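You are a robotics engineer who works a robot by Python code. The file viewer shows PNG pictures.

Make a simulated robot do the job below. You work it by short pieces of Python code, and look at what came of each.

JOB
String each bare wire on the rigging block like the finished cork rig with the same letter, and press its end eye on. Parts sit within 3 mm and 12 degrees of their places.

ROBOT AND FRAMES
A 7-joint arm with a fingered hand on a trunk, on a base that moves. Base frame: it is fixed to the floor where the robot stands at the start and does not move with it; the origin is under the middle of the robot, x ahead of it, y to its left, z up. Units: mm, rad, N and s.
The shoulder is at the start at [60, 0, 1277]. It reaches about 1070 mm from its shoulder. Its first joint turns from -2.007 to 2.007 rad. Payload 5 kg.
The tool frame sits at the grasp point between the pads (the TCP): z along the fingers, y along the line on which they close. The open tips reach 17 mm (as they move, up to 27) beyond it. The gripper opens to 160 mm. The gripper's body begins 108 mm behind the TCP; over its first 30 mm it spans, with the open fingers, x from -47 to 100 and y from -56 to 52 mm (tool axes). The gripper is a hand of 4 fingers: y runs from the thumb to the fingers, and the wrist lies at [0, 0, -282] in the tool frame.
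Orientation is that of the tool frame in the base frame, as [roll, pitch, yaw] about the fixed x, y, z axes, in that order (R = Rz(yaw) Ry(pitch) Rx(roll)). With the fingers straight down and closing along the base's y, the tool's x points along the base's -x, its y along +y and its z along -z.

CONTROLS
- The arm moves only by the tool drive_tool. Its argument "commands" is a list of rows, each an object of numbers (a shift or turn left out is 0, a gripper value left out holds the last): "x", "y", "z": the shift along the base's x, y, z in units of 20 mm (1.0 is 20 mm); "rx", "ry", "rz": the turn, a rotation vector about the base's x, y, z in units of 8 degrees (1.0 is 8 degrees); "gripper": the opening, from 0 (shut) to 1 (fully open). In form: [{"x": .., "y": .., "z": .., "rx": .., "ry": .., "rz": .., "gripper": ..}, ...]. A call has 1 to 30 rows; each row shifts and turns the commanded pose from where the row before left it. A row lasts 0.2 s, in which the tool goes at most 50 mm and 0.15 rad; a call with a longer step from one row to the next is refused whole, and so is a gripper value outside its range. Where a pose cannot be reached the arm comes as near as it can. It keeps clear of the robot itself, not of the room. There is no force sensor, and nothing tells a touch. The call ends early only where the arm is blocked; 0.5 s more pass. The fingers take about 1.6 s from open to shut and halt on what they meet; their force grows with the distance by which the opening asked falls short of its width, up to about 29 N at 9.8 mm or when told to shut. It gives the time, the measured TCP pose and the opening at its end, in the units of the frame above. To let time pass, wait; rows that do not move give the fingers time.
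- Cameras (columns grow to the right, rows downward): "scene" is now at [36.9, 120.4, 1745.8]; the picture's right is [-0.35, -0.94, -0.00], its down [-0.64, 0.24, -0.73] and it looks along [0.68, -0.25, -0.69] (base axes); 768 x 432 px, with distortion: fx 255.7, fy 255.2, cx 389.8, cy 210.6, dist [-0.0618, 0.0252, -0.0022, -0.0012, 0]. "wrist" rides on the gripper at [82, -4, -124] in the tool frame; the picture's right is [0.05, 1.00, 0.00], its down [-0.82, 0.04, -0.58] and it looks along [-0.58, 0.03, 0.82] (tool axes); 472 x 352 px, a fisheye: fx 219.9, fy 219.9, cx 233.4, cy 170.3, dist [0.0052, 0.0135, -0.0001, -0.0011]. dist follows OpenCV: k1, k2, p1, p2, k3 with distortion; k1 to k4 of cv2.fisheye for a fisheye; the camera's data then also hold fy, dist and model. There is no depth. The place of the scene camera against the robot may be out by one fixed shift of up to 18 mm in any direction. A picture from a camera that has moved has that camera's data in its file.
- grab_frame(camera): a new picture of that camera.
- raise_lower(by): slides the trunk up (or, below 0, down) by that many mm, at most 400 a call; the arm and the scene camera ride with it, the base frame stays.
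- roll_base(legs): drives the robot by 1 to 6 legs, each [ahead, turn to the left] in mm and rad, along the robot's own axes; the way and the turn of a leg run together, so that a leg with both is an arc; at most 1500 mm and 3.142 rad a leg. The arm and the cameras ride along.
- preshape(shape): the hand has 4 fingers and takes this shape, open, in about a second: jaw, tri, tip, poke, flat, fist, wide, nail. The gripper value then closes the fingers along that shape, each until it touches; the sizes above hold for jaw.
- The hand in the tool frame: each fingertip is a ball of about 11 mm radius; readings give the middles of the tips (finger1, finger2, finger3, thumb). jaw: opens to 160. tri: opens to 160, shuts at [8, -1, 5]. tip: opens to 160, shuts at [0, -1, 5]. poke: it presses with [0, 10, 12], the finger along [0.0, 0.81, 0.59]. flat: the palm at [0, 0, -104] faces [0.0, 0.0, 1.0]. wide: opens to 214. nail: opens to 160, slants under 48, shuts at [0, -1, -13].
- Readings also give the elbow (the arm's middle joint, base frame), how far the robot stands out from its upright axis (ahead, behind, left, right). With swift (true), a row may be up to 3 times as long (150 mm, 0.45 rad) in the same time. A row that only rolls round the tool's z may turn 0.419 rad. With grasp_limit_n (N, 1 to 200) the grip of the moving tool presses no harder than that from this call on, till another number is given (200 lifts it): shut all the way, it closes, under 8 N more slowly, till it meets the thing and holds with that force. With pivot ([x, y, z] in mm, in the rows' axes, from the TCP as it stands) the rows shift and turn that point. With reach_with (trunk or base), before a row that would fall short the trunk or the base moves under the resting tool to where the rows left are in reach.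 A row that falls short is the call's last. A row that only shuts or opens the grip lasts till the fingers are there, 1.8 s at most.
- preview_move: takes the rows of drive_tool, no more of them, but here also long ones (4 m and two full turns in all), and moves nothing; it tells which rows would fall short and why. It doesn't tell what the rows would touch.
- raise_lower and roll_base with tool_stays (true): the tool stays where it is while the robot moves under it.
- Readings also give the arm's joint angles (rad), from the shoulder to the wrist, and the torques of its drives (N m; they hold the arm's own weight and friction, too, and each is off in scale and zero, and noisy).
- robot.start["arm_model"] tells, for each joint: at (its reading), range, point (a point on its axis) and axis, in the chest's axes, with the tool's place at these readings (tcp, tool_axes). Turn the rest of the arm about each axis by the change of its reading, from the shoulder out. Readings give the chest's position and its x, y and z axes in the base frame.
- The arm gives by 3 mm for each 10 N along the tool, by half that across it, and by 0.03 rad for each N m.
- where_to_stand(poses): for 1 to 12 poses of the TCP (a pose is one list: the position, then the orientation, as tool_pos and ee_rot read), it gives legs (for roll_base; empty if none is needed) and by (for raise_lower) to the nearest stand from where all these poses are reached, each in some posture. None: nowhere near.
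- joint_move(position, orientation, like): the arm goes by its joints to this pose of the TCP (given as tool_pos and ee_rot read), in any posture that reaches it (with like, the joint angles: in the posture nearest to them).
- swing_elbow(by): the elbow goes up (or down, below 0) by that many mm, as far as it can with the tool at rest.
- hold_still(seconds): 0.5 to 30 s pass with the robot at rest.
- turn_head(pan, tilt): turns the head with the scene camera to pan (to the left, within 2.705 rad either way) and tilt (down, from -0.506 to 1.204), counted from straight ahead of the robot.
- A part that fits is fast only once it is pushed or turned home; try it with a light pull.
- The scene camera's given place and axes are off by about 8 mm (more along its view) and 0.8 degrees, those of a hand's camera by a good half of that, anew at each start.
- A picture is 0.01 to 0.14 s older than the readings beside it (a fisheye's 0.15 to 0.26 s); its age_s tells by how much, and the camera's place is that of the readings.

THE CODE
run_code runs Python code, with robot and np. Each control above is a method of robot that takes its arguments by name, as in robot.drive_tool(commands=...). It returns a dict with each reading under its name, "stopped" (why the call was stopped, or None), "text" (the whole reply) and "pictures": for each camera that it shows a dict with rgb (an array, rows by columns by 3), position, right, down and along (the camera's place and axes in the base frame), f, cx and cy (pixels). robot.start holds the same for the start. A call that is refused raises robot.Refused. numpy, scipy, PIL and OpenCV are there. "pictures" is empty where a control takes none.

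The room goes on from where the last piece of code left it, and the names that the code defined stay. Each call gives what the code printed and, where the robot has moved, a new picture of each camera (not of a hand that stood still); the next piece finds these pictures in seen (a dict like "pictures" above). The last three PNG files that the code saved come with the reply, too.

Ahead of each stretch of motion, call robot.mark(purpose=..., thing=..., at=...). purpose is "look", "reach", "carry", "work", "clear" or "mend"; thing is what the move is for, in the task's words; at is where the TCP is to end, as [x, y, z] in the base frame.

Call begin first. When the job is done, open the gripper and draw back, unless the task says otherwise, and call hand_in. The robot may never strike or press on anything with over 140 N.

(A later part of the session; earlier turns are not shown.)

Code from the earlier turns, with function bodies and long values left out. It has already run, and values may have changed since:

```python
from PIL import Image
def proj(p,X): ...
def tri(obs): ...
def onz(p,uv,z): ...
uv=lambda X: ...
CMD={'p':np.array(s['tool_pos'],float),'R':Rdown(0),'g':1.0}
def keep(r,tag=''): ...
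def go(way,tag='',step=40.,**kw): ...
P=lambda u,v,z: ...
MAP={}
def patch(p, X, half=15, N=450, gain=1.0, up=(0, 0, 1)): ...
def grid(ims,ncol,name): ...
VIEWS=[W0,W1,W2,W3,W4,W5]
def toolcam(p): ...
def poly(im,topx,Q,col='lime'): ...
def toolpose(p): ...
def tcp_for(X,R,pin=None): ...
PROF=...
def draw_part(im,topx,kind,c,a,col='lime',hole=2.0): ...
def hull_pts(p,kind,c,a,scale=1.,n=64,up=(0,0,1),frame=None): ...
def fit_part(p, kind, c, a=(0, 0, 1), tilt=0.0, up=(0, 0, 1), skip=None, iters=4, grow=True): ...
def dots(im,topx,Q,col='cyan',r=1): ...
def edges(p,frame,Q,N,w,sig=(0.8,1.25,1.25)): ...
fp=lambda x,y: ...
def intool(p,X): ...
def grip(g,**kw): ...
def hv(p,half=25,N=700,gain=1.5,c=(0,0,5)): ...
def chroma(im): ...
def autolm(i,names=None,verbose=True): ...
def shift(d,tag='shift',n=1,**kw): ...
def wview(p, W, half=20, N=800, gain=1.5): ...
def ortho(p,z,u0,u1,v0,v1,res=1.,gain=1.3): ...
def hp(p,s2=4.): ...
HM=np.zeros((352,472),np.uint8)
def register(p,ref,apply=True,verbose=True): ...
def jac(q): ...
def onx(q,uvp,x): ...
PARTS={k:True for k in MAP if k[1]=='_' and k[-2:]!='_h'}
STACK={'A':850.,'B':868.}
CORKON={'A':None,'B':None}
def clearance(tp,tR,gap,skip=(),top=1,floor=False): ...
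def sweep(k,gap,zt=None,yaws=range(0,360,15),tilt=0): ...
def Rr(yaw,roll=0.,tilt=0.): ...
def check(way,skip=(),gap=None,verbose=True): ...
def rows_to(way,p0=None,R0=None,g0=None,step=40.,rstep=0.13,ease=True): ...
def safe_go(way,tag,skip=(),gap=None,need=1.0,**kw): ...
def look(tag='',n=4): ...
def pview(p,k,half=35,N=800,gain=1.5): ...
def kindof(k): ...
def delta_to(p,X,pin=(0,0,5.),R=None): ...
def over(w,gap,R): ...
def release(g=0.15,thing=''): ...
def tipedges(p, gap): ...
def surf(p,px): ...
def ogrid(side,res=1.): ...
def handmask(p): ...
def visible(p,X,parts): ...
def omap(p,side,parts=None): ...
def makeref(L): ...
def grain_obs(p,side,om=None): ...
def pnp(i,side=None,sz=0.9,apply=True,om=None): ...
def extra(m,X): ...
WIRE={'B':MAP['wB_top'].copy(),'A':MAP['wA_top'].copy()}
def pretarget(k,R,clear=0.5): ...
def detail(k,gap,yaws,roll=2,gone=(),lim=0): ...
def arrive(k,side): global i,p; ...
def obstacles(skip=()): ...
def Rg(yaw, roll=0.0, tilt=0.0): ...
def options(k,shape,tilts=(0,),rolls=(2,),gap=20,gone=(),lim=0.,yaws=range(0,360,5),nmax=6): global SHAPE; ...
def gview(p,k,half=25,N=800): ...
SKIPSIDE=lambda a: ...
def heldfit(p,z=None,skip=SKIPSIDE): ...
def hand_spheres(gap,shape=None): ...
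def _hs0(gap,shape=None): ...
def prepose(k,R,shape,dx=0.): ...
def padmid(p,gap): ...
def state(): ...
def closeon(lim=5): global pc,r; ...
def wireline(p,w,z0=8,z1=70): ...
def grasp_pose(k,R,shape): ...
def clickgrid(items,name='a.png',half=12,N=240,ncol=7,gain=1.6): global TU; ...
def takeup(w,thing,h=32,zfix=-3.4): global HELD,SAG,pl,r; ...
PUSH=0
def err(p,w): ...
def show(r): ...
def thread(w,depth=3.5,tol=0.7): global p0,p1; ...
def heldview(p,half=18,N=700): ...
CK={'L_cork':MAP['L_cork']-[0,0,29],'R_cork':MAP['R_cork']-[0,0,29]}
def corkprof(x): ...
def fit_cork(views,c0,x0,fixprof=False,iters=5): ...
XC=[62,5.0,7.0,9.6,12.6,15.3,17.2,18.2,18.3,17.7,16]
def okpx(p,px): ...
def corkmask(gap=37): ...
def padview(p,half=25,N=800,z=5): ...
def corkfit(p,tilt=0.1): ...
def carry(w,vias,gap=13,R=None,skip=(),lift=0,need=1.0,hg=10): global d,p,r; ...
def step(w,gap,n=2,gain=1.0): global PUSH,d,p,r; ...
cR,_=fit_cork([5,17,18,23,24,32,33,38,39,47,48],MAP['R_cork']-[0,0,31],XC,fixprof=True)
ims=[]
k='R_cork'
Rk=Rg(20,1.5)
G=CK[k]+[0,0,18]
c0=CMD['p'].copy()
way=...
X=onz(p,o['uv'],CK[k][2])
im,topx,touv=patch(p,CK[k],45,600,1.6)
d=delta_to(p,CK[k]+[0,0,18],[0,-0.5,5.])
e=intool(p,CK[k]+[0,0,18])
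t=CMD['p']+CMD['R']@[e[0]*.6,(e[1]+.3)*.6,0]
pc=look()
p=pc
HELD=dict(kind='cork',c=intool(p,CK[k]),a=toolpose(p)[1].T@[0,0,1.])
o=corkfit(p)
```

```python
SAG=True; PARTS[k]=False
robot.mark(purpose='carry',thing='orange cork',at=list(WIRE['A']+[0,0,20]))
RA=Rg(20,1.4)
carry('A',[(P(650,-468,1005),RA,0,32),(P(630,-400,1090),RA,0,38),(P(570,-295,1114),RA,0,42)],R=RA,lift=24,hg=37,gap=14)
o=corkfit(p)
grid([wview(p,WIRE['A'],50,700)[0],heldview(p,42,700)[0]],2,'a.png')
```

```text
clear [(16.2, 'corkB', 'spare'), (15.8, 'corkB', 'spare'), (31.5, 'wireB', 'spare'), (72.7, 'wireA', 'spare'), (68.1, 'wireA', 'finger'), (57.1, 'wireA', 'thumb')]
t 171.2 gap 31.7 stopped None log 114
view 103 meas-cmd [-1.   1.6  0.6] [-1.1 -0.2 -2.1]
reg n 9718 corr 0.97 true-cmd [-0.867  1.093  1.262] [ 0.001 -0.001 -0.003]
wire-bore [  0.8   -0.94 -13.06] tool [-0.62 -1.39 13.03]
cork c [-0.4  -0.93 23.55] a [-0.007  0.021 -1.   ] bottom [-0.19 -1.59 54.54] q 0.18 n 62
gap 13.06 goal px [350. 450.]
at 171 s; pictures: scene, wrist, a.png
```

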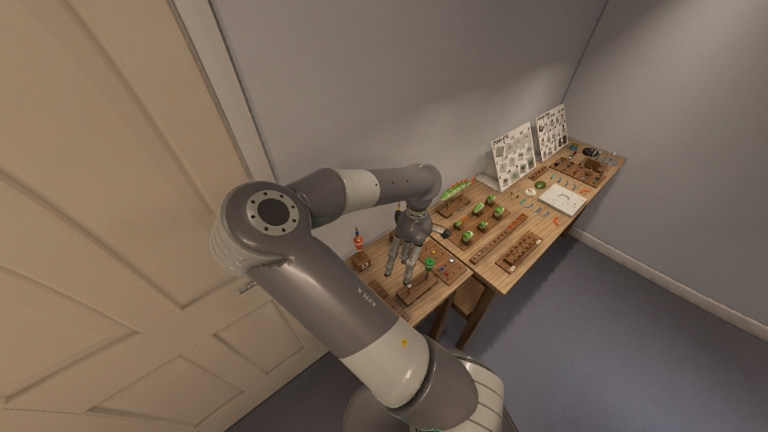

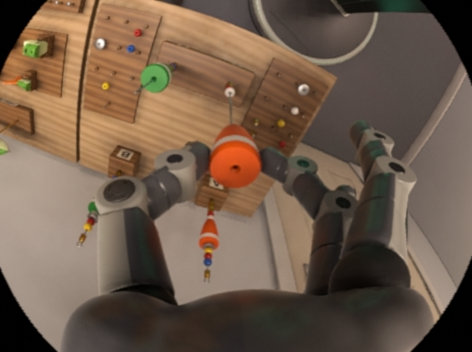

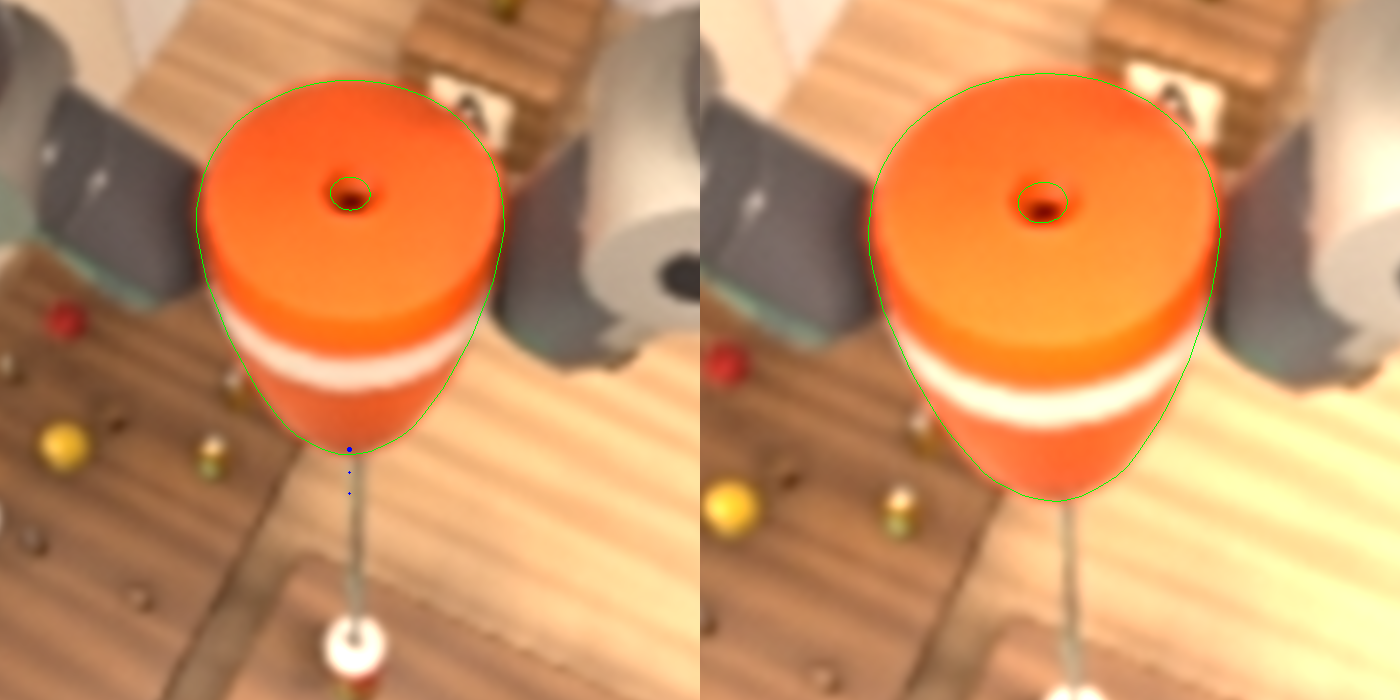

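```python
p0=step('A',3.0)
if np.hypot(d[0],d[1])>0.9: p0=step('A',min(2,-d[2]),n=1)
assert np.hypot(d[0],d[1])<1.0
p1=step('A',-8,n=3); o=corkfit(p1)
if PUSH<4 and abs(o['c'][2]-23.55)<0.6 and abs(o['a'][0])<0.03:
    p1=step('A',-20,n=2); o=corkfit(p1)
    if PUSH<4 and abs(o['c'][2]-23.55)<0.6 and abs(o['a'][0])<0.03:
        p1=step('A',-69,n=4); o=corkfit(p1)
grid([wview(pp,WIRE['A'],50,700)[0] for pp in (p0,p)],2,'a.png')
```

```text
t 171.9 gap 31.7 stopped None log 115
view 104 meas-cmd [-0.2  1.4  0.1] [ 0.6  2.2 -0.8]
wire-bore [-0.25 -0.25 -5.15] tool [ 0.29 -0.34  5.14]
push change -4.5 N
t 172.8 gap 31.7 stopped None log 116
view 105 meas-cmd [-0.5  0.9 -0.2] [ 1.1  0.9 -3.2]
wire-bore [-0.07  0.9   8.05] tool [-0.08  1.1  -8.02]
push change 0.4 N
cork c [-0.34 -0.68 23.57] a [-0.02   0.006 -1.   ] bottom [ 0.28 -0.87 54.57] q 0.17 n 60
t 173.5 gap 31.7 stopped None log 117
view 106 meas-cmd [-0.   0.8  0.4] [-0.   2.4 -1.6]
wire-bore [-0.43  0.42 19.94] tool [  0.37   0.99 -19.92]
push change -4.1 N
cork c [-0.32 -0.8  23.58] a [-0.011  0.011 -1.   ] bottom [ 0.03 -1.15 54.58] q 0.16 n 58
t 174.7 gap 31.8 stopped None log 118
view 107 meas-cmd [0.1 0.4 0.3] [ 0.4  2.  -0.4]
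wire-bore [-0.03  0.81 69.57] tool [ -0.06   2.57 -69.53]
push change -3.7 N
cork c [-0.33 -0.42 23.57] a [-0.019  0.015 -1.   ] bottom [ 0.25 -0.88 54.56] q 0.27 n 61
gap 5.15 goal px [350. 431.]
gap -69.57 goal px [350. 155.]
at 175 s; pictures: scene, wrist, a.png
```

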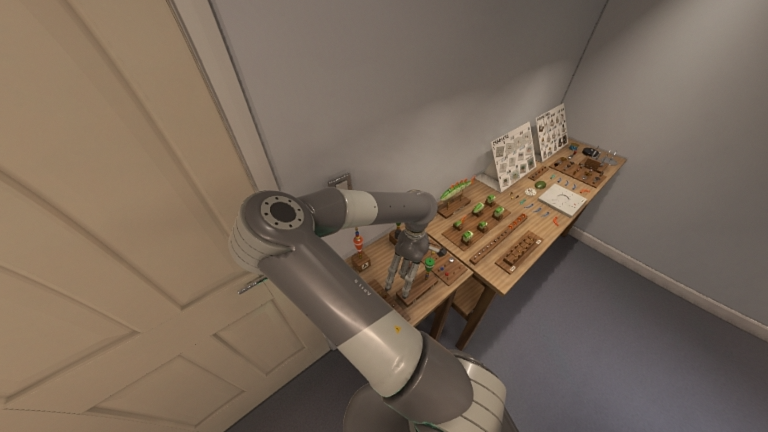

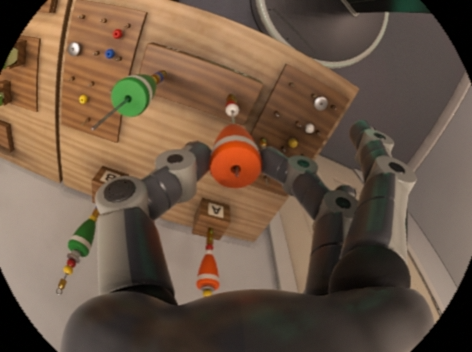

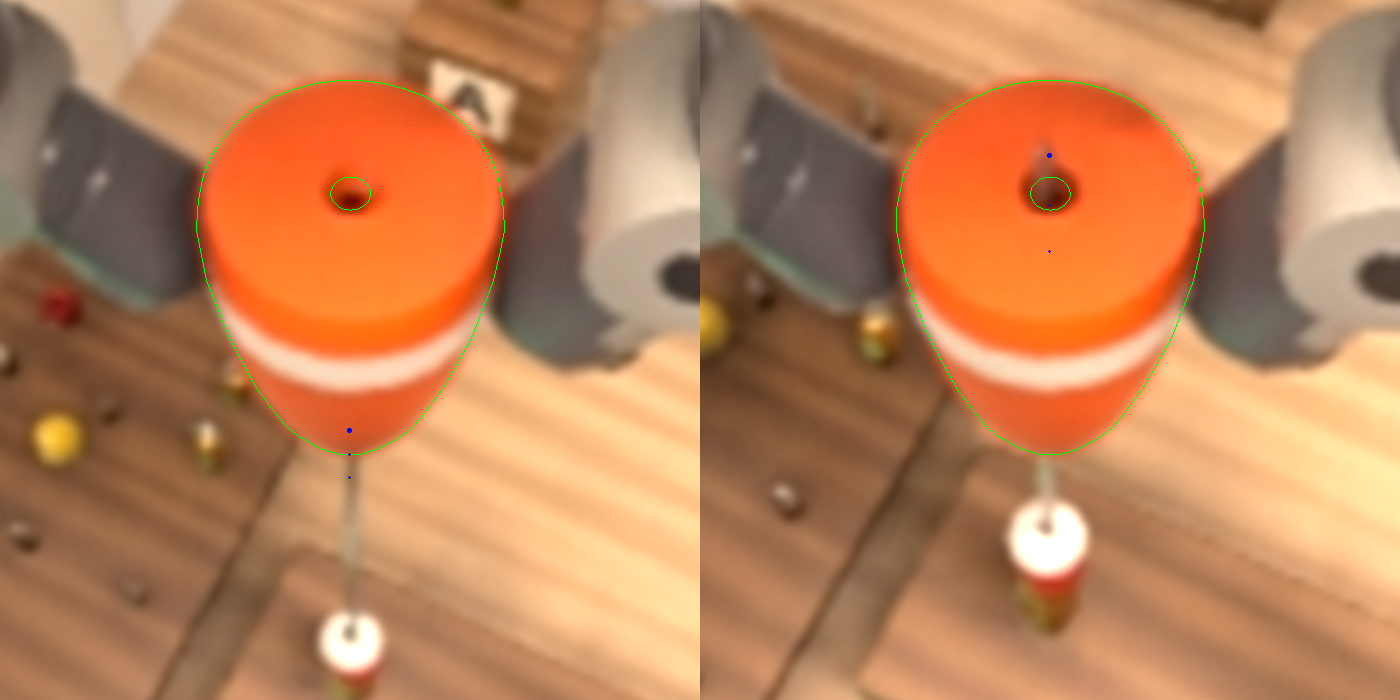

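```python
release(0.31,'orange cork on wire A'); STACK['A']=967; CORKON['A']=967; SAG=False
def best_views(X,n=6,minz=0,sep=8):
    L=[]
    for j,v in enumerate(VIEWS):
        u=proj(v,X)
        if 10<u[0]<462 and 10<u[1]<340 and HM[int(u[1]),int(u[0])]==0 and np.hypot(u[0]-233,u[1]-170)<225:
            e=v['position']-X; L.append((np.linalg.norm(e),j,e/np.linalg.norm(e)))
    L.sort(key=lambda x:x[0]); out=[]
    for D,j,e in L:
        if all(np.degrees(np.arccos(np.clip(e@o[2],-1,1)))>sep for o in out): out.append((D,j,e))
    return [(j,round(D),round(np.degrees(np.arcsin(e[2])))) for D,j,e in out[:n]]
ims=[]
for X in (MAP['R_disc'],MAP['L_disc'],P(770,-200,970),P(771.5,-410,984)):
    bv=best_views(X,12); print(bv)
    bv=sorted(bv,key=lambda x:x[2])[:5] if X[2]<900 else bv[:5]
    row=[patch(VIEWS[j],X,20 if X[2]<900 else 35,300,1.3)[0] for j,_,_ in bv]; ims+=row+[Image.new('RGB',(300,300))]*(5-len(row))
grid(ims,5,'a.png')
```

```text
t 176.2 gap 48.6 stopped None [-0.5, 35.6, 7.0] [0.4, -36.9, 4.4]
[(41, 130, 69), (7, 154, 66), (49, 158, 49), (3, 304, 72), (46, 318, 71), (2, 331, 28), (52, 403, 56), (1, 469, 59)]
[(84, 159, 68), (75, 174, 57), (94, 233, 54), (2, 306, 32), (104, 424, 66), (1, 464, 62), (37, 479, 24)]
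[(94, 186, 16), (92, 201, 25)]
[(8, 308, 41), (99, 330, 29), (59, 370, 25), (3, 380, 23)]
at 176 s; pictures: scene, wrist, a.png
```

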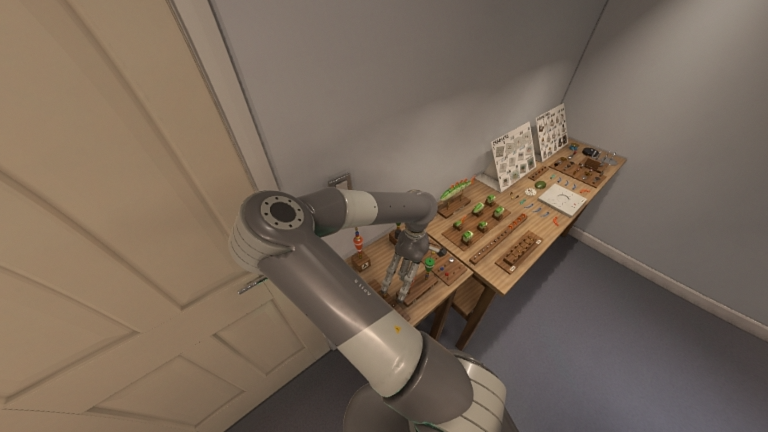

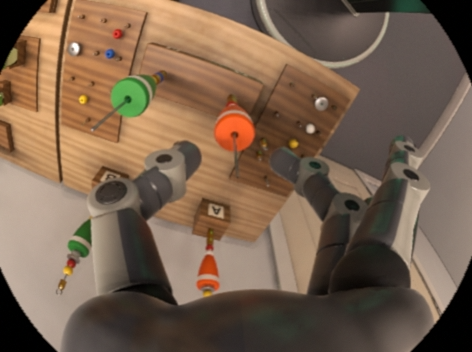

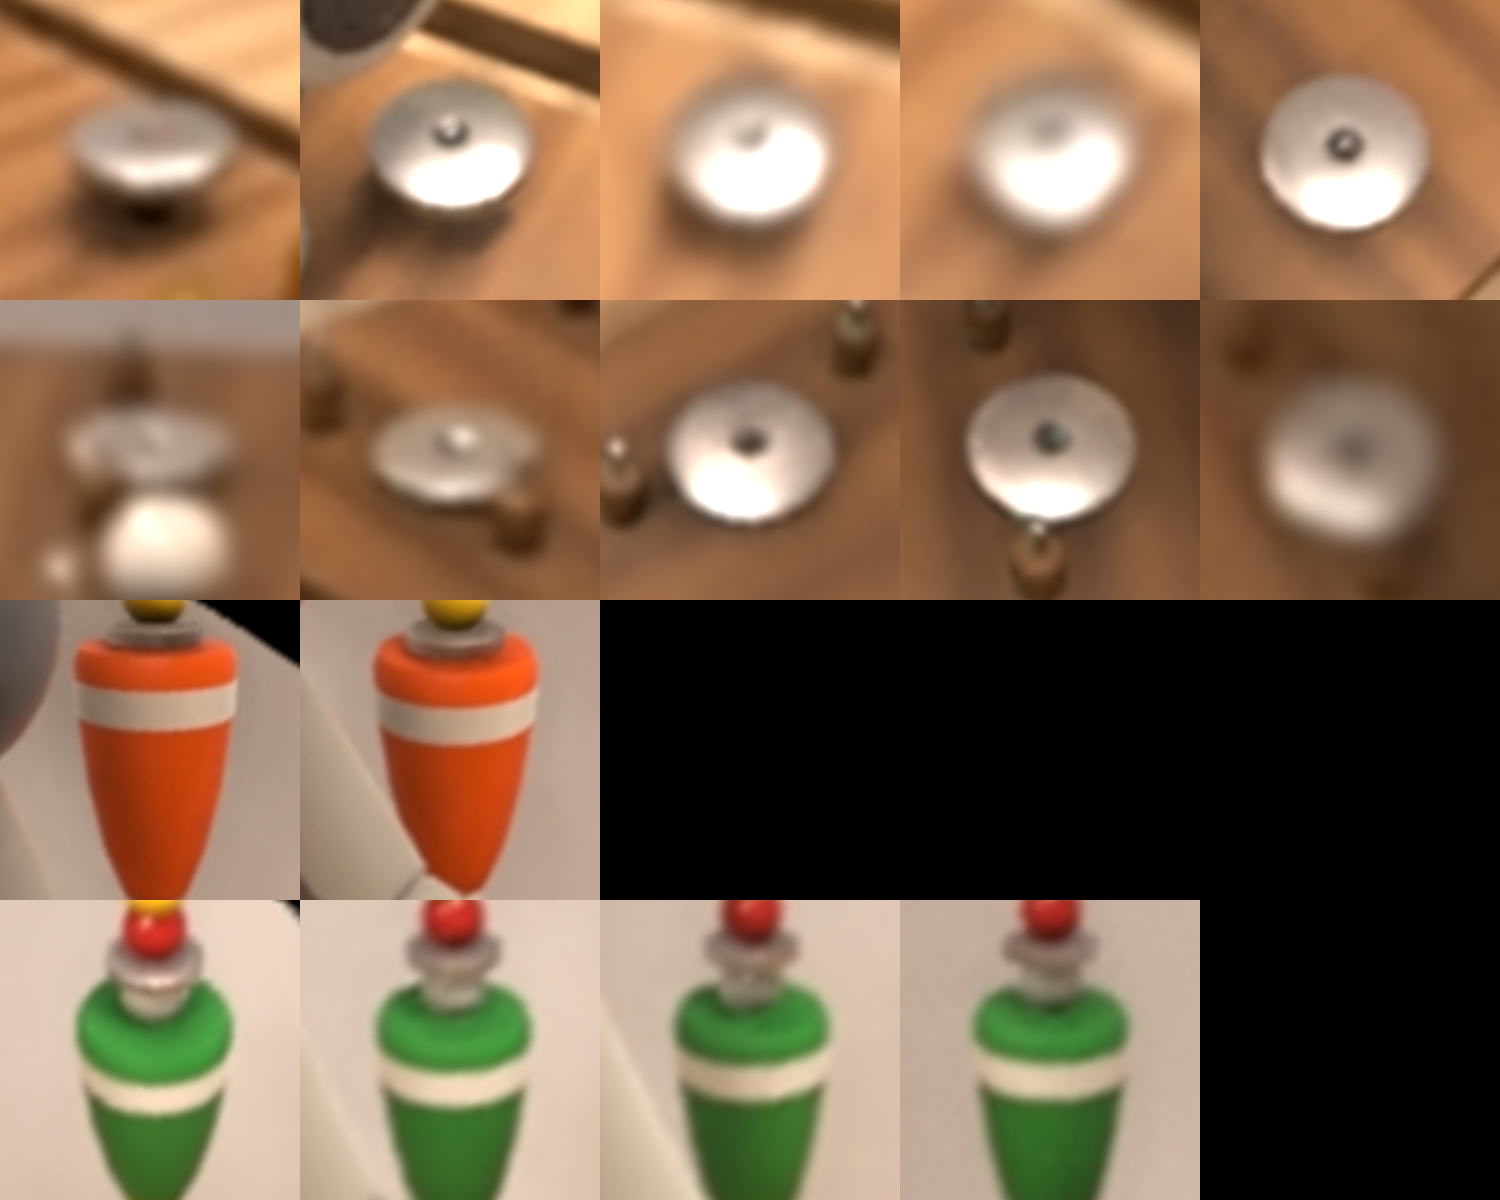

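```python
PROF['disc']=[(-2.5,3.0),(-2.0,7.5),(-1.3,10.3),(0,10.8),(1.3,10.3),(2.0,7.5),(2.5,3.0)]
ims=[patch(VIEWS[j],P(770,-200,970),20,500,1.7)[0] for j in (94,93,92)]
for j in (49,48,47):
    im,topx,touv=patch(VIEWS[j],MAP['R_disc'],18,500,1.0); ims.append(im)
for j in (2,94,63):
    im,topx,touv=patch(VIEWS[j],MAP['L_disc'],18,500,1.4); ims.append(im)
grid(ims,3,'a.png')
obs=[]
for j in (41,39,38,32,7,6,5,49,48,47,17,18,23,24,100):
    pp=VIEWS[j]; u=proj(pp,MAP['R_disc'])
    if 10<u[0]<462 and 10<u[1]<340 and HM[int(u[1]),int(u[0])]==0:
        o=fit_part(pp,'disc',MAP['R_disc']); print(j,round(o['g'],2),round(o['q'],2),o['n'],uv(onz(pp,o['uv'],840.3)).round(1))
        if o['q']<.3 and o['n']>45: obs.append((pp,o['uv']))
X,e=tri(obs); print(uv(X),e)
```

```text
41 0.2 0.13 62 [ 536.8 -514.8  840.3]
39 0.22 0.14 62 [ 536.8 -515.1  840.3]
38 0.2 0.13 62 [ 536.7 -515.2  840.3]
32 0.22 0.14 64 [ 536.8 -515.1  840.3]
7 0.18 0.12 64 [ 536.  -514.9  840.3]
6 0.2 0.1 64 [ 536.7 -514.7  840.3]
5 -0.05 0.21 64 [ 536.7 -515.   840.3]
49 0.03 0.22 62 [ 537.3 -517.2  840.3]
48 0.25 0.27 62 [ 537.3 -517.3  840.3]
47 0.13 0.16 57 [ 537.1 -516.8  840.3]
[ 536.434 -515.627  842.116] [0.54, 0.65, 0.54, 0.43, 1.42, 0.62, 0.26, 0.24, 0.42, 0.05]
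at 176 s; pictures: a.png
```

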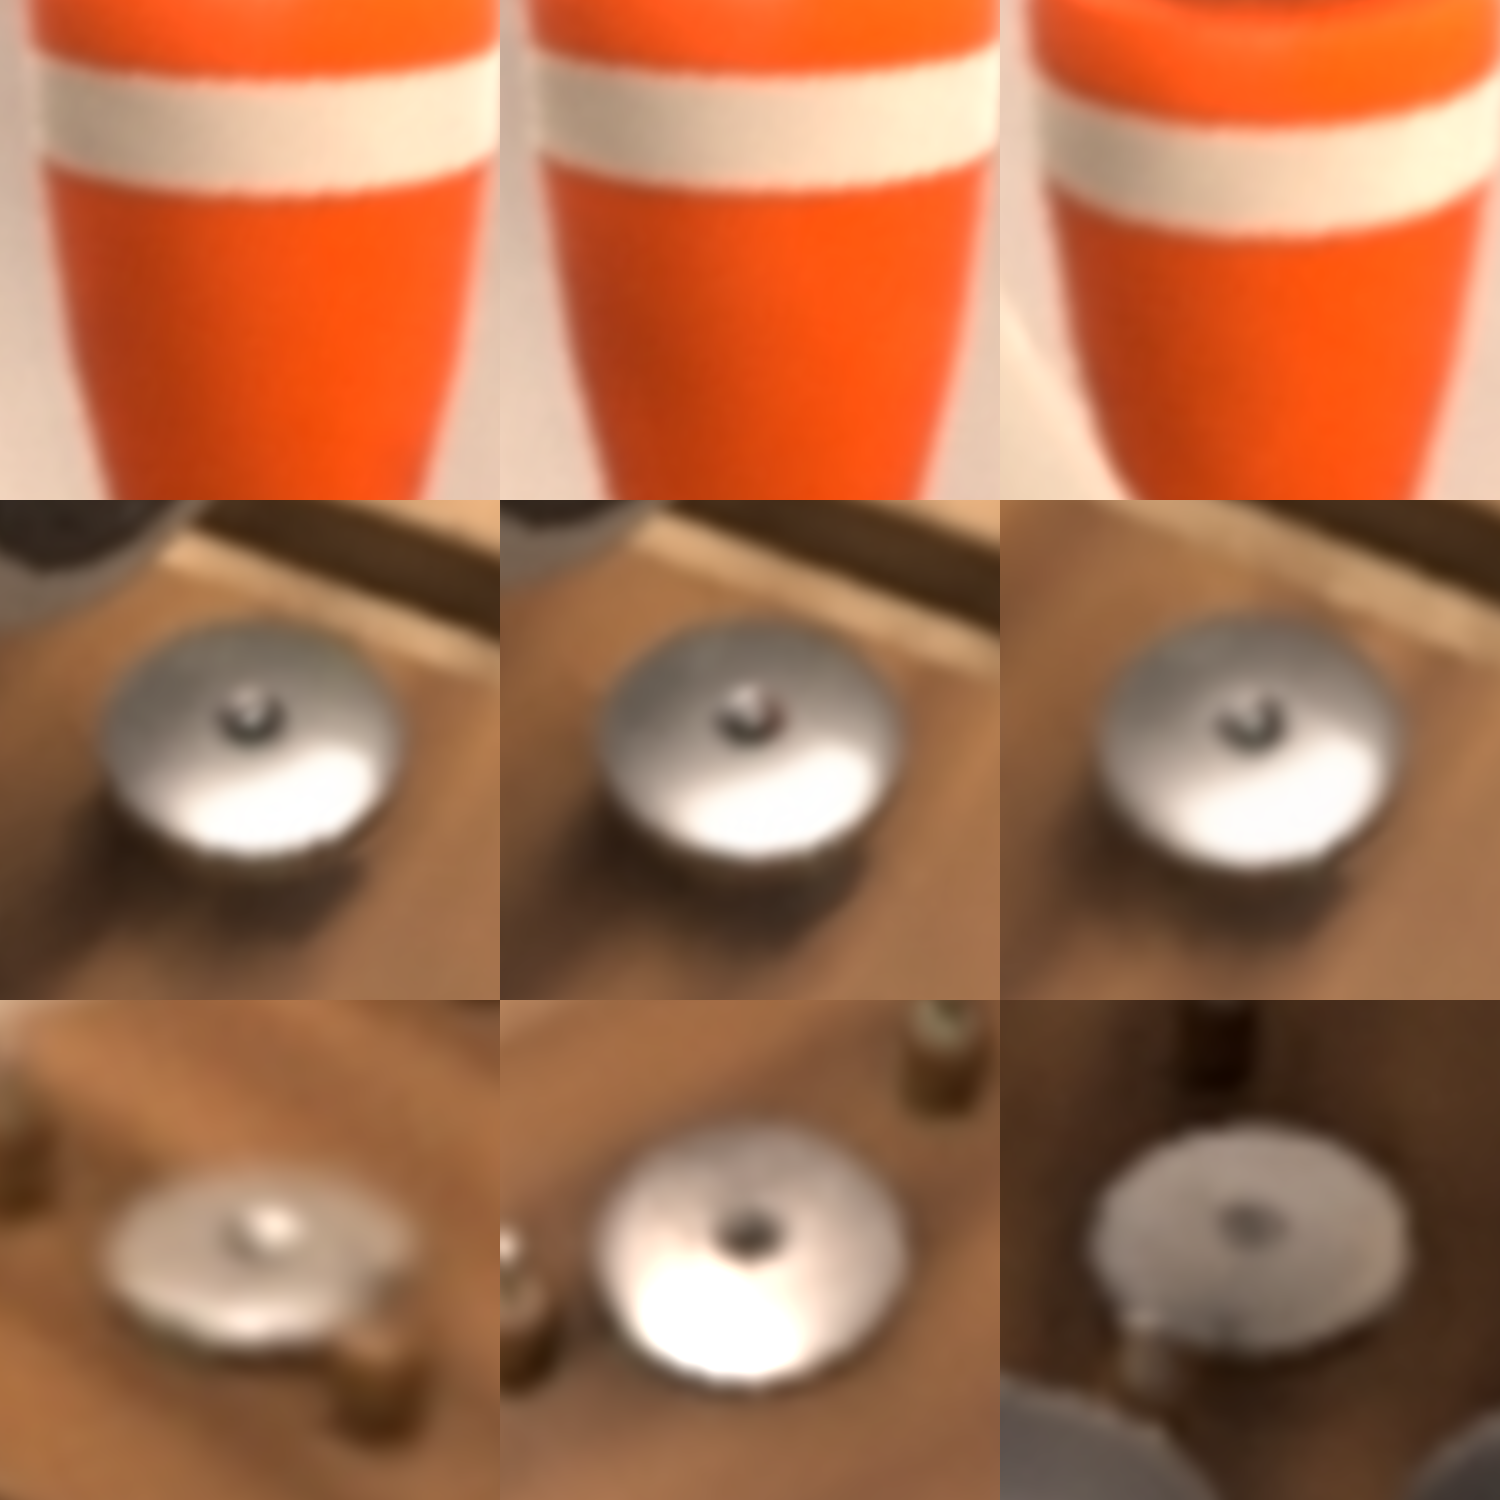

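```python
ims=[patch(VIEWS[j],P(770,-200,997),20,500,1.7)[0] for j in (94,93,92)]
bv=best_views(P(770,-200,1050),8,sep=3); print(bv); bw=best_views(P(771.4,-410,1050),8,sep=3); print(bw)
ims+=[patch(VIEWS[j],P(770,-200,1040),35,500,1.5)[0] for j,_,_ in bv[:3]]
ims+=[patch(VIEWS[j],P(771.4,-410,1040),35,500,1.5)[0] for j,_,_ in bw[:3]]
grid(ims,3,'a.png')
```

```text
[(8, 361, 22)]
[(99, 304, 18), (90, 312, 21), (78, 320, 24), (97, 331, 28), (31, 351, 17), (52, 355, 20), (105, 369, 25)]
at 176 s; pictures: a.png
```

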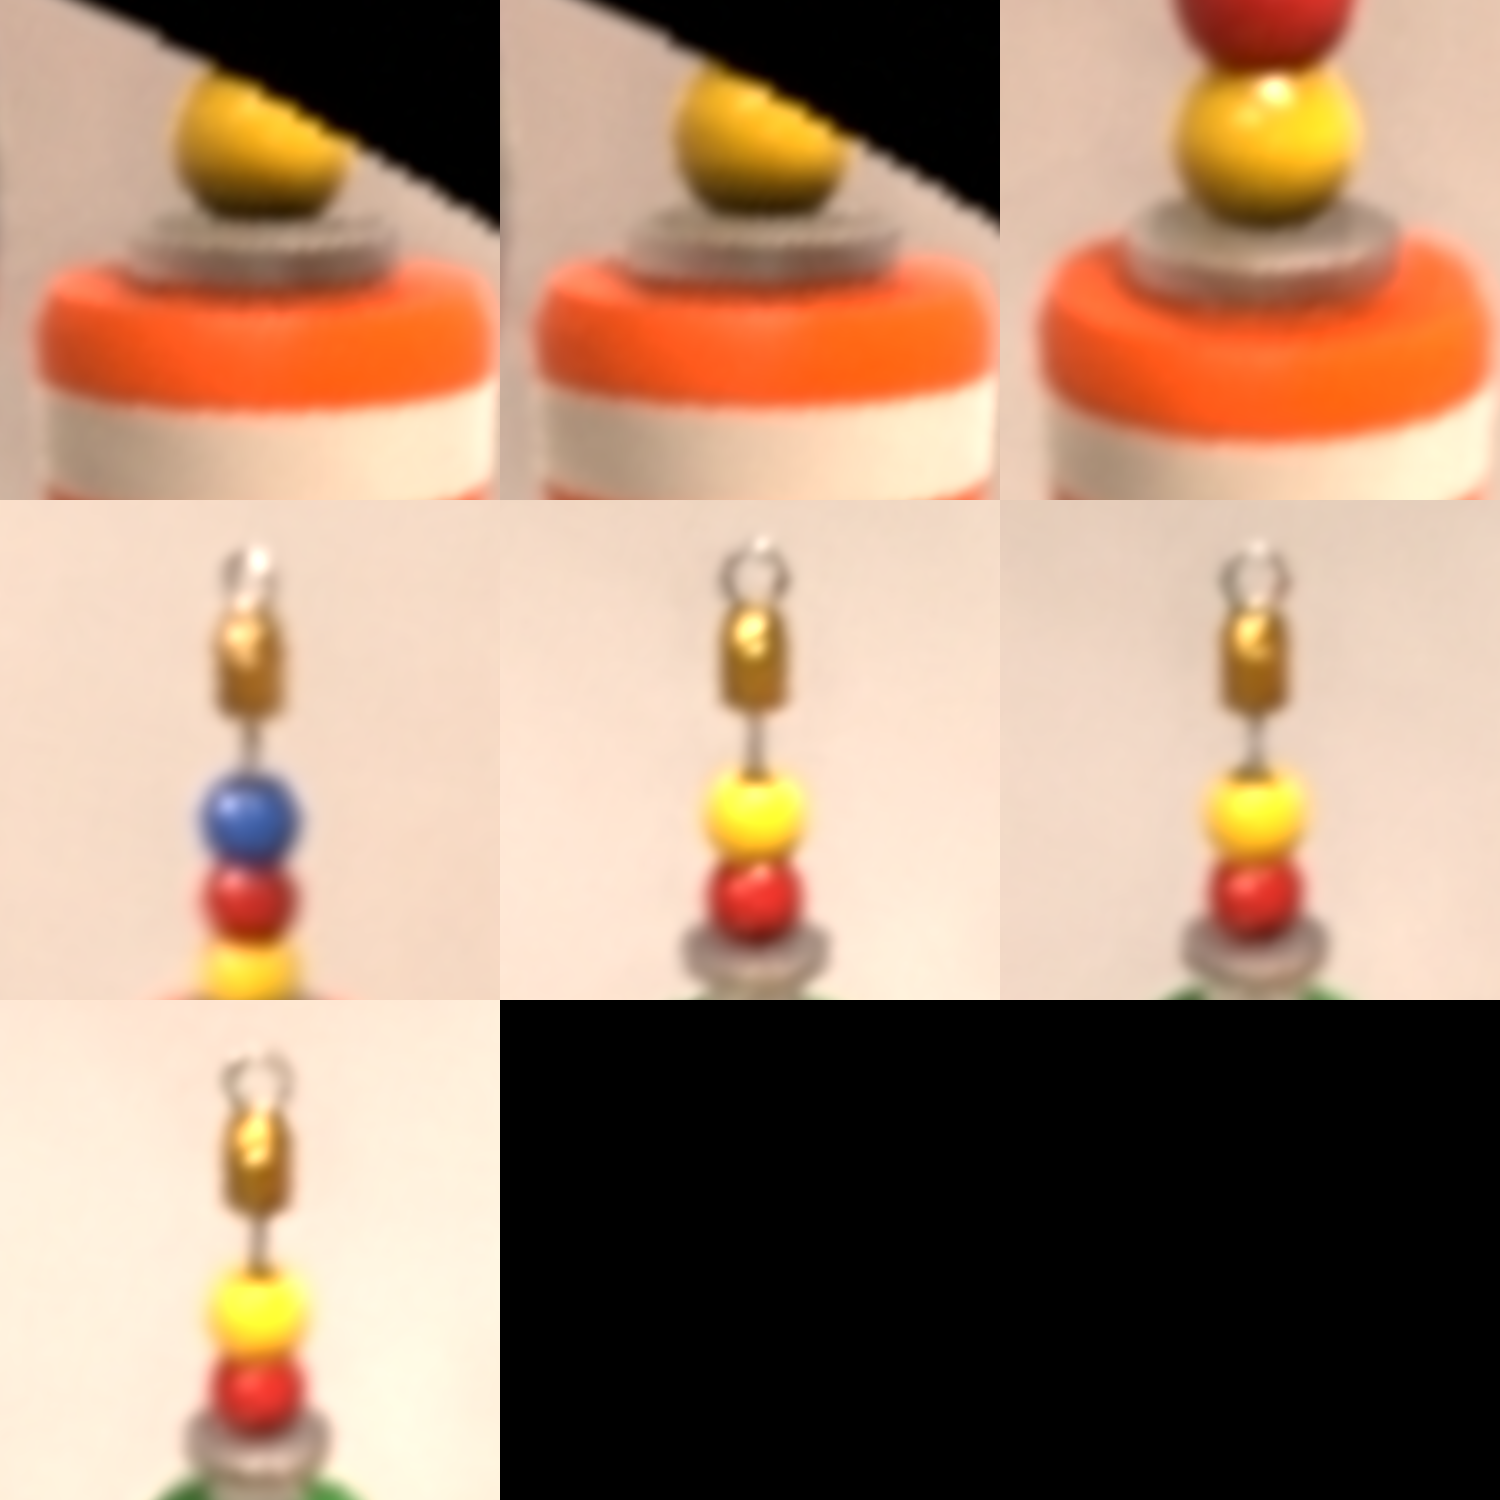

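```python
def nailview(p,half=25,N=600,z=-3):
    q,im,topx,touv=hv(p,half,N,2.0,c=(0,0,z))
    for y in range(-20,21,5): poly(im,topx,[[-4,y,z],[4,y,z]],'yellow' if y else 'red')
    return im
grid([nailview(VIEWS[j]) for j in (38,47,60,42,64,69)],3,'a.png')
```

```text
at 176 s; pictures: a.png
```

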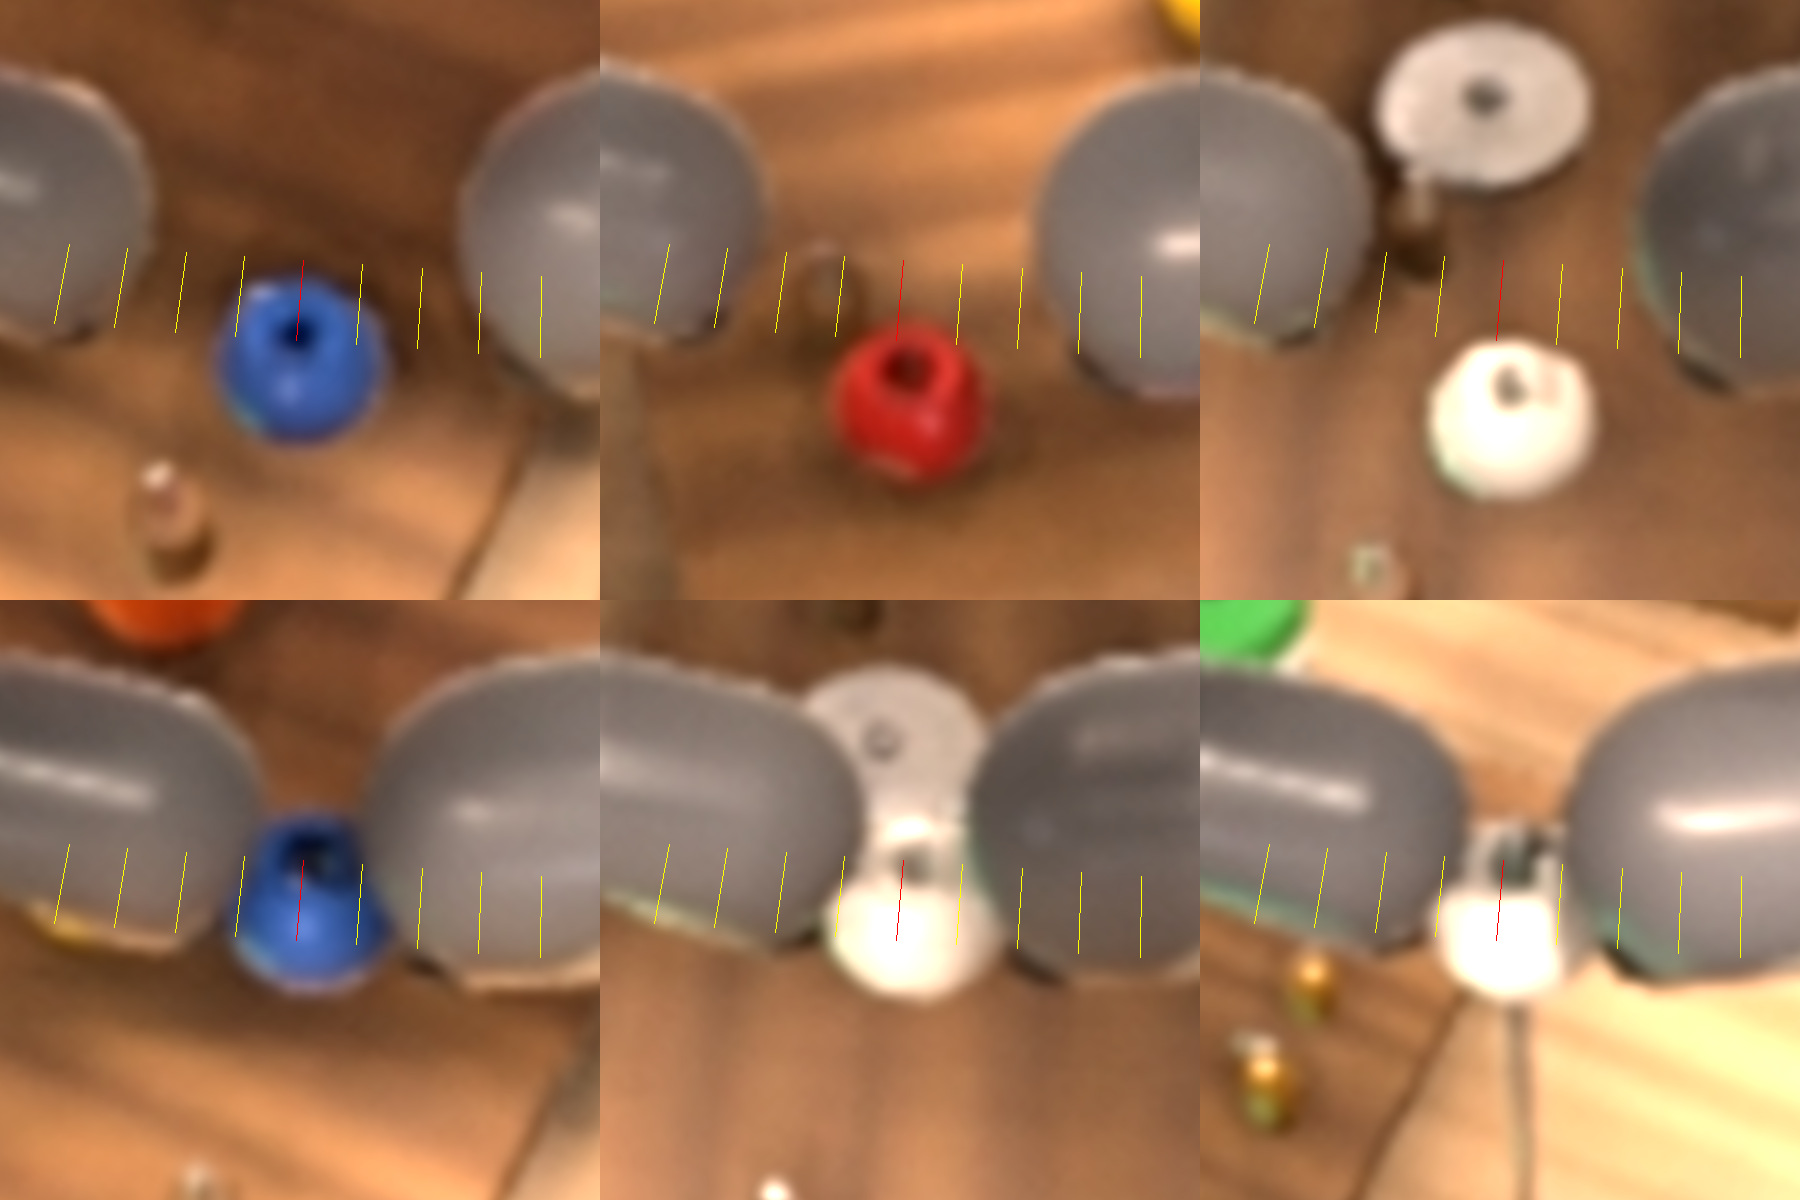

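```python
PROF['disc']=[(-2.5,3.0),(-2.1,8.0),(-1.5,10.6),(0,11.0),(1.5,10.6),(2.1,8.0),(2.5,3.0)]
k='R_disc'; MAP[k]=P(536.4,-515.5,840.7)
SHAPE='nail'
for y in range(-20,110,10):
    out=[]
    for ro in (1,):
        R=Rg(y,ro); tp=MAP[k]-R@[0,-1,-3.1]
        SAG=False; a_=clearance(tp,R,31,skip=[k,'R12']); SAG=True; b_=clearance(tp,R,14,skip=[k,'R12']); out.append((a_,b_))
    print(y,out)
SAG=False; SHAPE='tip'
```

```text
-20 [((-5.7, 'block', 'spare'), (-5.7, 'block', 'spare'))]
-10 [((-5.7, 'block', 'spare'), (-5.7, 'block', 'spare'))]
0 [((-5.7, 'block', 'spare'), (-5.7, 'block', 'spare'))]
10 [((-5.7, 'block', 'spare'), (-5.7, 'block', 'spare'))]
20 [((-5.7, 'block', 'spare'), (-5.7, 'block', 'spare'))]
30 [((-5.7, 'block', 'spare'), (-5.7, 'block', 'spare'))]
40 [((7.7, 'block', 'spare'), (-3.1, 'Rboard', 'spare'))]
50 [((9.0, 'R01', 'finger'), (-3.6, 'R00', 'spare'))]
60 [((10.2, 'R01', 'finger'), (-3.1, 'Rboard', 'spare'))]
70 [((7.5, 'R22', 'thumb'), (2.9, 'table', 'spare'))]
80 [((2.7, 'R22', 'thumb'), (2.9, 'table', 'spare'))]
90 [((0.6, 'R22', 'thumb'), (3.7, 'R22', 'thumb'))]
100 [((2.3, 'R22', 'thumb'), (2.9, 'table2', 'spare'))]
at 176 s; pictures: none, as the robot has not moved
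```

```python
Rk=Rg(70,2); pin=np.array([0,-1,-3.1]); t=tcp_for(MAP[k],Rk,pin)
robot.mark(purpose='reach',thing='disc for wire A',at=list(t))
c0=CMD['p'].copy()
r=safe_go([(c0+[0,0,32],None,None,16),(P(536,-300,1068),Rg(27,1.5),None,30),(P(538,-420,1068),Rg(50,2),0.5,42),(P(538,-490,1040),Rg(62,2),0.7,40)],'to R board',need=5)
r=robot.preshape(shape='nail'); CMD['g']=1.0; keep(r); SHAPE='nail'; show(r)
way=[(P(537,-513,985),Rk,0.5,14),(t+[0,0,60],Rk,0.21,22),(t+[0,0,20],Rk,0.195,20)]
r=safe_go(way,'pre R_disc',need=3); p=arrive(k,'R'); state()
o=fit_part(p,'disc',MAP[k]); X=onz(p,o['uv'],MAP[k][2]); print(uv(X),o['g'],o['q'],o['n'],intool(p,X))
grid([pview(p,k,40,700)[0],nailview(p,30,700,-12)],2,'a.png')
```

```text
clear [(23.1, 'wireA', 'thumb'), (18.1, 'wireA', 'finger'), (26.8, 'wireA', 'finger'), (45.2, 'wireB', 'finger')]
t 178.5 gap 107.2 stopped None log 120
t 179.4 gap 159.6 stopped None clear [(88.2, 'wireB', 'spare'), (56.9, 'R22', 'thumb'), (20.2, 'R_disc', 'thumb')]
t 182.3 gap 32.4 stopped None log 122
view 108 meas-cmd [-1.2  1.1 -0.1] [ 6.7 -1.1 -4.6]
108 pnp n 1 36 true-cmd [-0.78  0.48  0.96] sdz 0.23 rms 0.16 0.36
tcp [ 427.6 -606.7  856.4] tq [-36.98, -9.26, -4.63, 0.31] tips [-0.8, 23.6, -13.2] [-0.3, -31.7, -13.0]
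[ 536.694 -515.137  840.7  ] -0.18935094488721677 0.16550998868748834 64 [-0.513 -2.667 15.605]
at 182 s; pictures: scene, wrist, a.png
```

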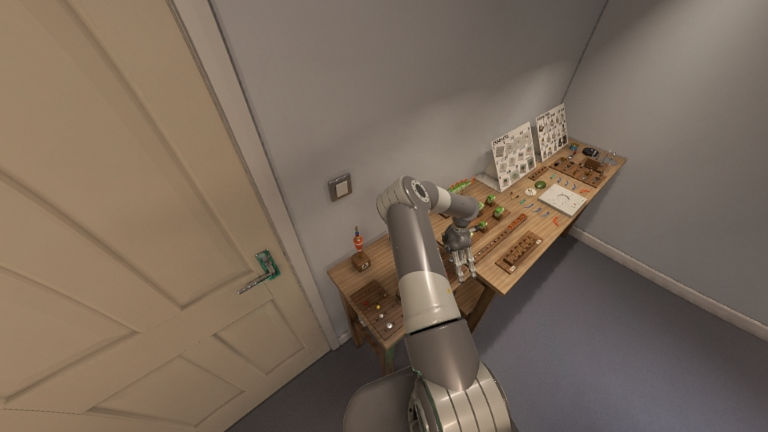

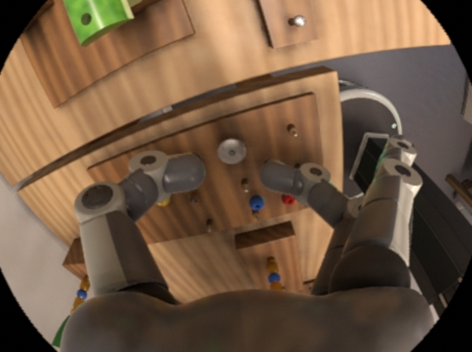

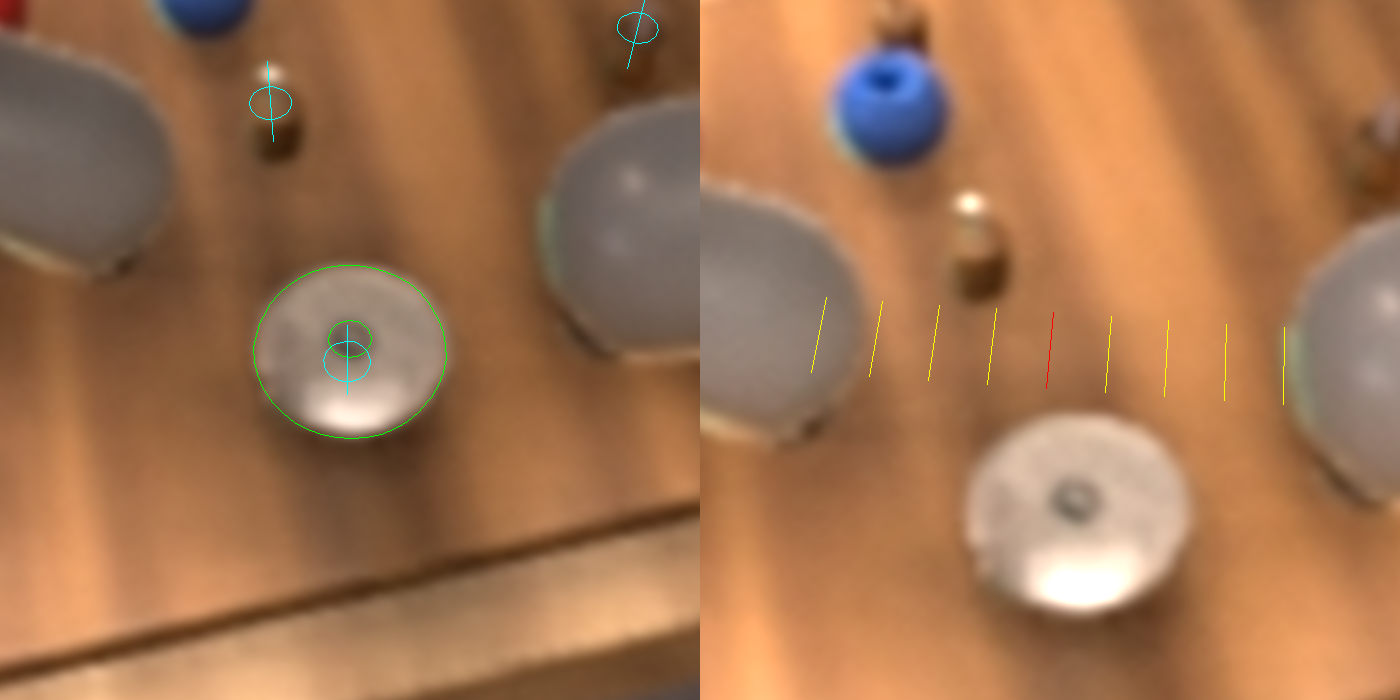

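```python
MAP[k]=X; d=delta_to(p,MAP[k],[0,-1.4,-3.1])
r=go([(CMD['p']+d,None,None,7)],'down'); p=arrive(k,'R'); state()
o=fit_part(p,'disc',MAP[k]); X=onz(p,o['uv'],MAP[k][2]); print(uv(X),o['g'],o['q'],o['n'],intool(p,X))
grid([gview(p,k,30,700)[0],nailview(p,30,700,-3)],2,'a.png')
```

```text
part in tool [-0.51 -2.67 15.61] move [  0.8    0.25 -18.74]
t 183.3 gap 31.5 stopped None log 123
view 109 meas-cmd [-1.8  1.1 -0.2] [ 6.9  0.1 -5. ]
109 pnp n 2 25 true-cmd [-0.33  0.42  2.95] sdz 0.28 rms 0.29 0.46
tcp [ 428.8 -606.5  839.7] tq [-37.78, -8.89, -4.79, 0.29] tips [0.3, 26.3, -12.1] [-0.1, -27.8, -14.2]
[ 536.627 -515.584  840.7  ] -0.09058223663698341 0.17068858747718843 64 [ 0.639 -1.145 -1.097]
centre px [362. 384.]
at 183 s; pictures: scene, wrist, a.png
```

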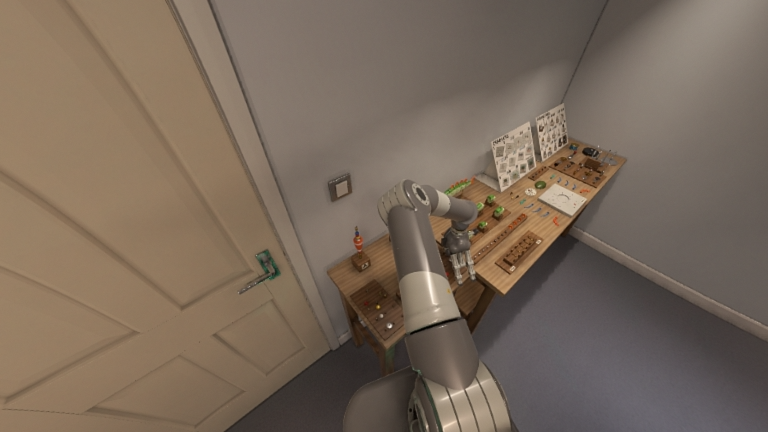

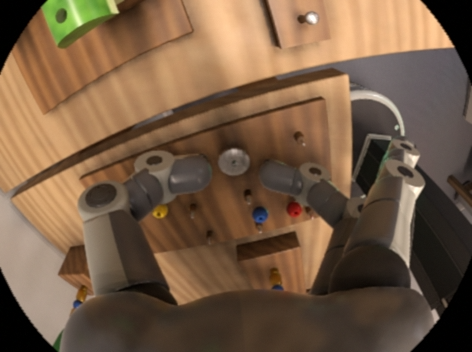

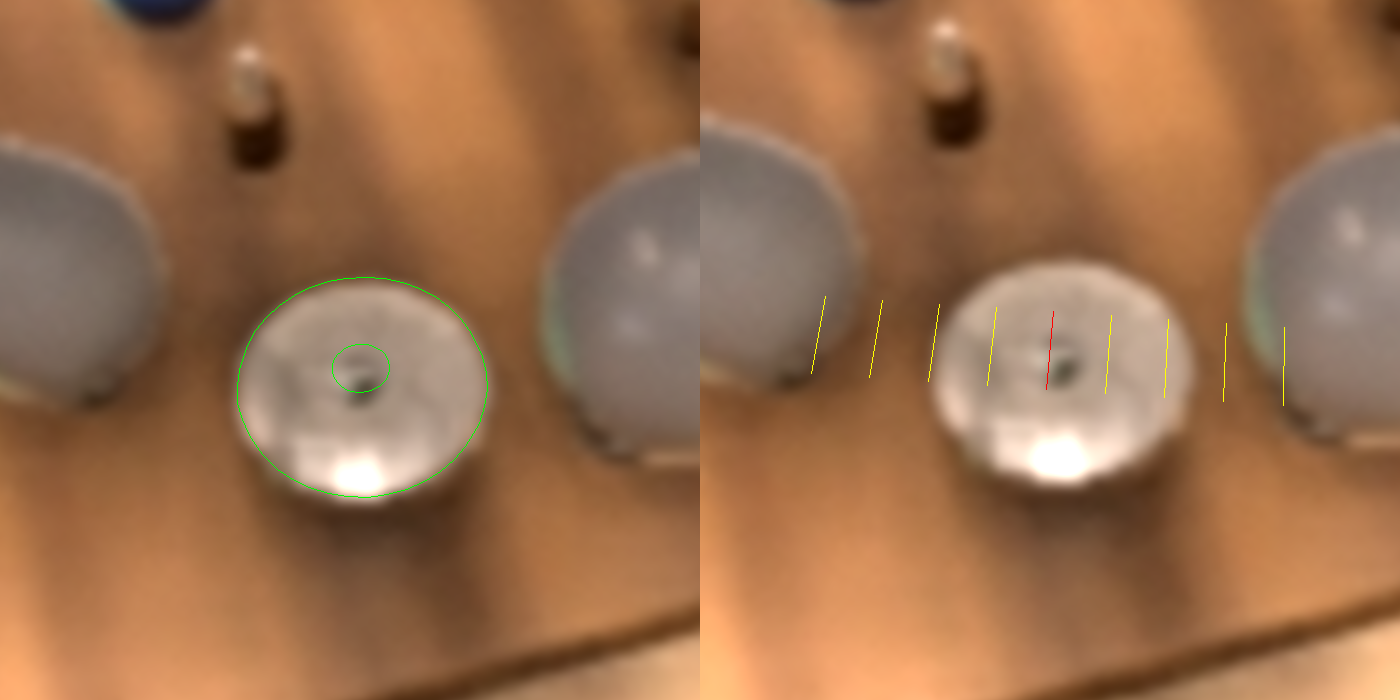

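```python
MAP[k]=X
t=CMD['p']+CMD['R']@[0.6,0,0]+[0,0,-2.2]
r=go([(t,None,None,5),(t,None,0.0,5)],'grip',grasp_limit_n=5)
pc=look(); autolm(len(VIEWS)-1,verbose=False); pnp(len(VIEWS)-1,'R',sz=2); p=pc; state(); print(intool(p,MAP[k]))
grid([gview(p,k,25,700)[0],nailview(p,25,700,-3)],2,'a.png')
```

```text
t 185.0 gap 13.5 stopped None log 124
view 110 meas-cmd [-1.   0.9  0.5] [ 6.  -1.3 -4.9]
110 pnp n 2 22 true-cmd [-0.64  0.44  2.22] sdz 0.30 rms 0.16 0.21
tcp [ 428.2 -607.   836.7] tq [-37.47, -8.95, -4.51, 0.41] tips [-0.2, 16.2, -11.3] [-0.5, -20.8, -14.6]
[-0.122 -1.322 -4.028]
centre px [368. 365.]
at 185 s; pictures: scene, wrist, a.png
```

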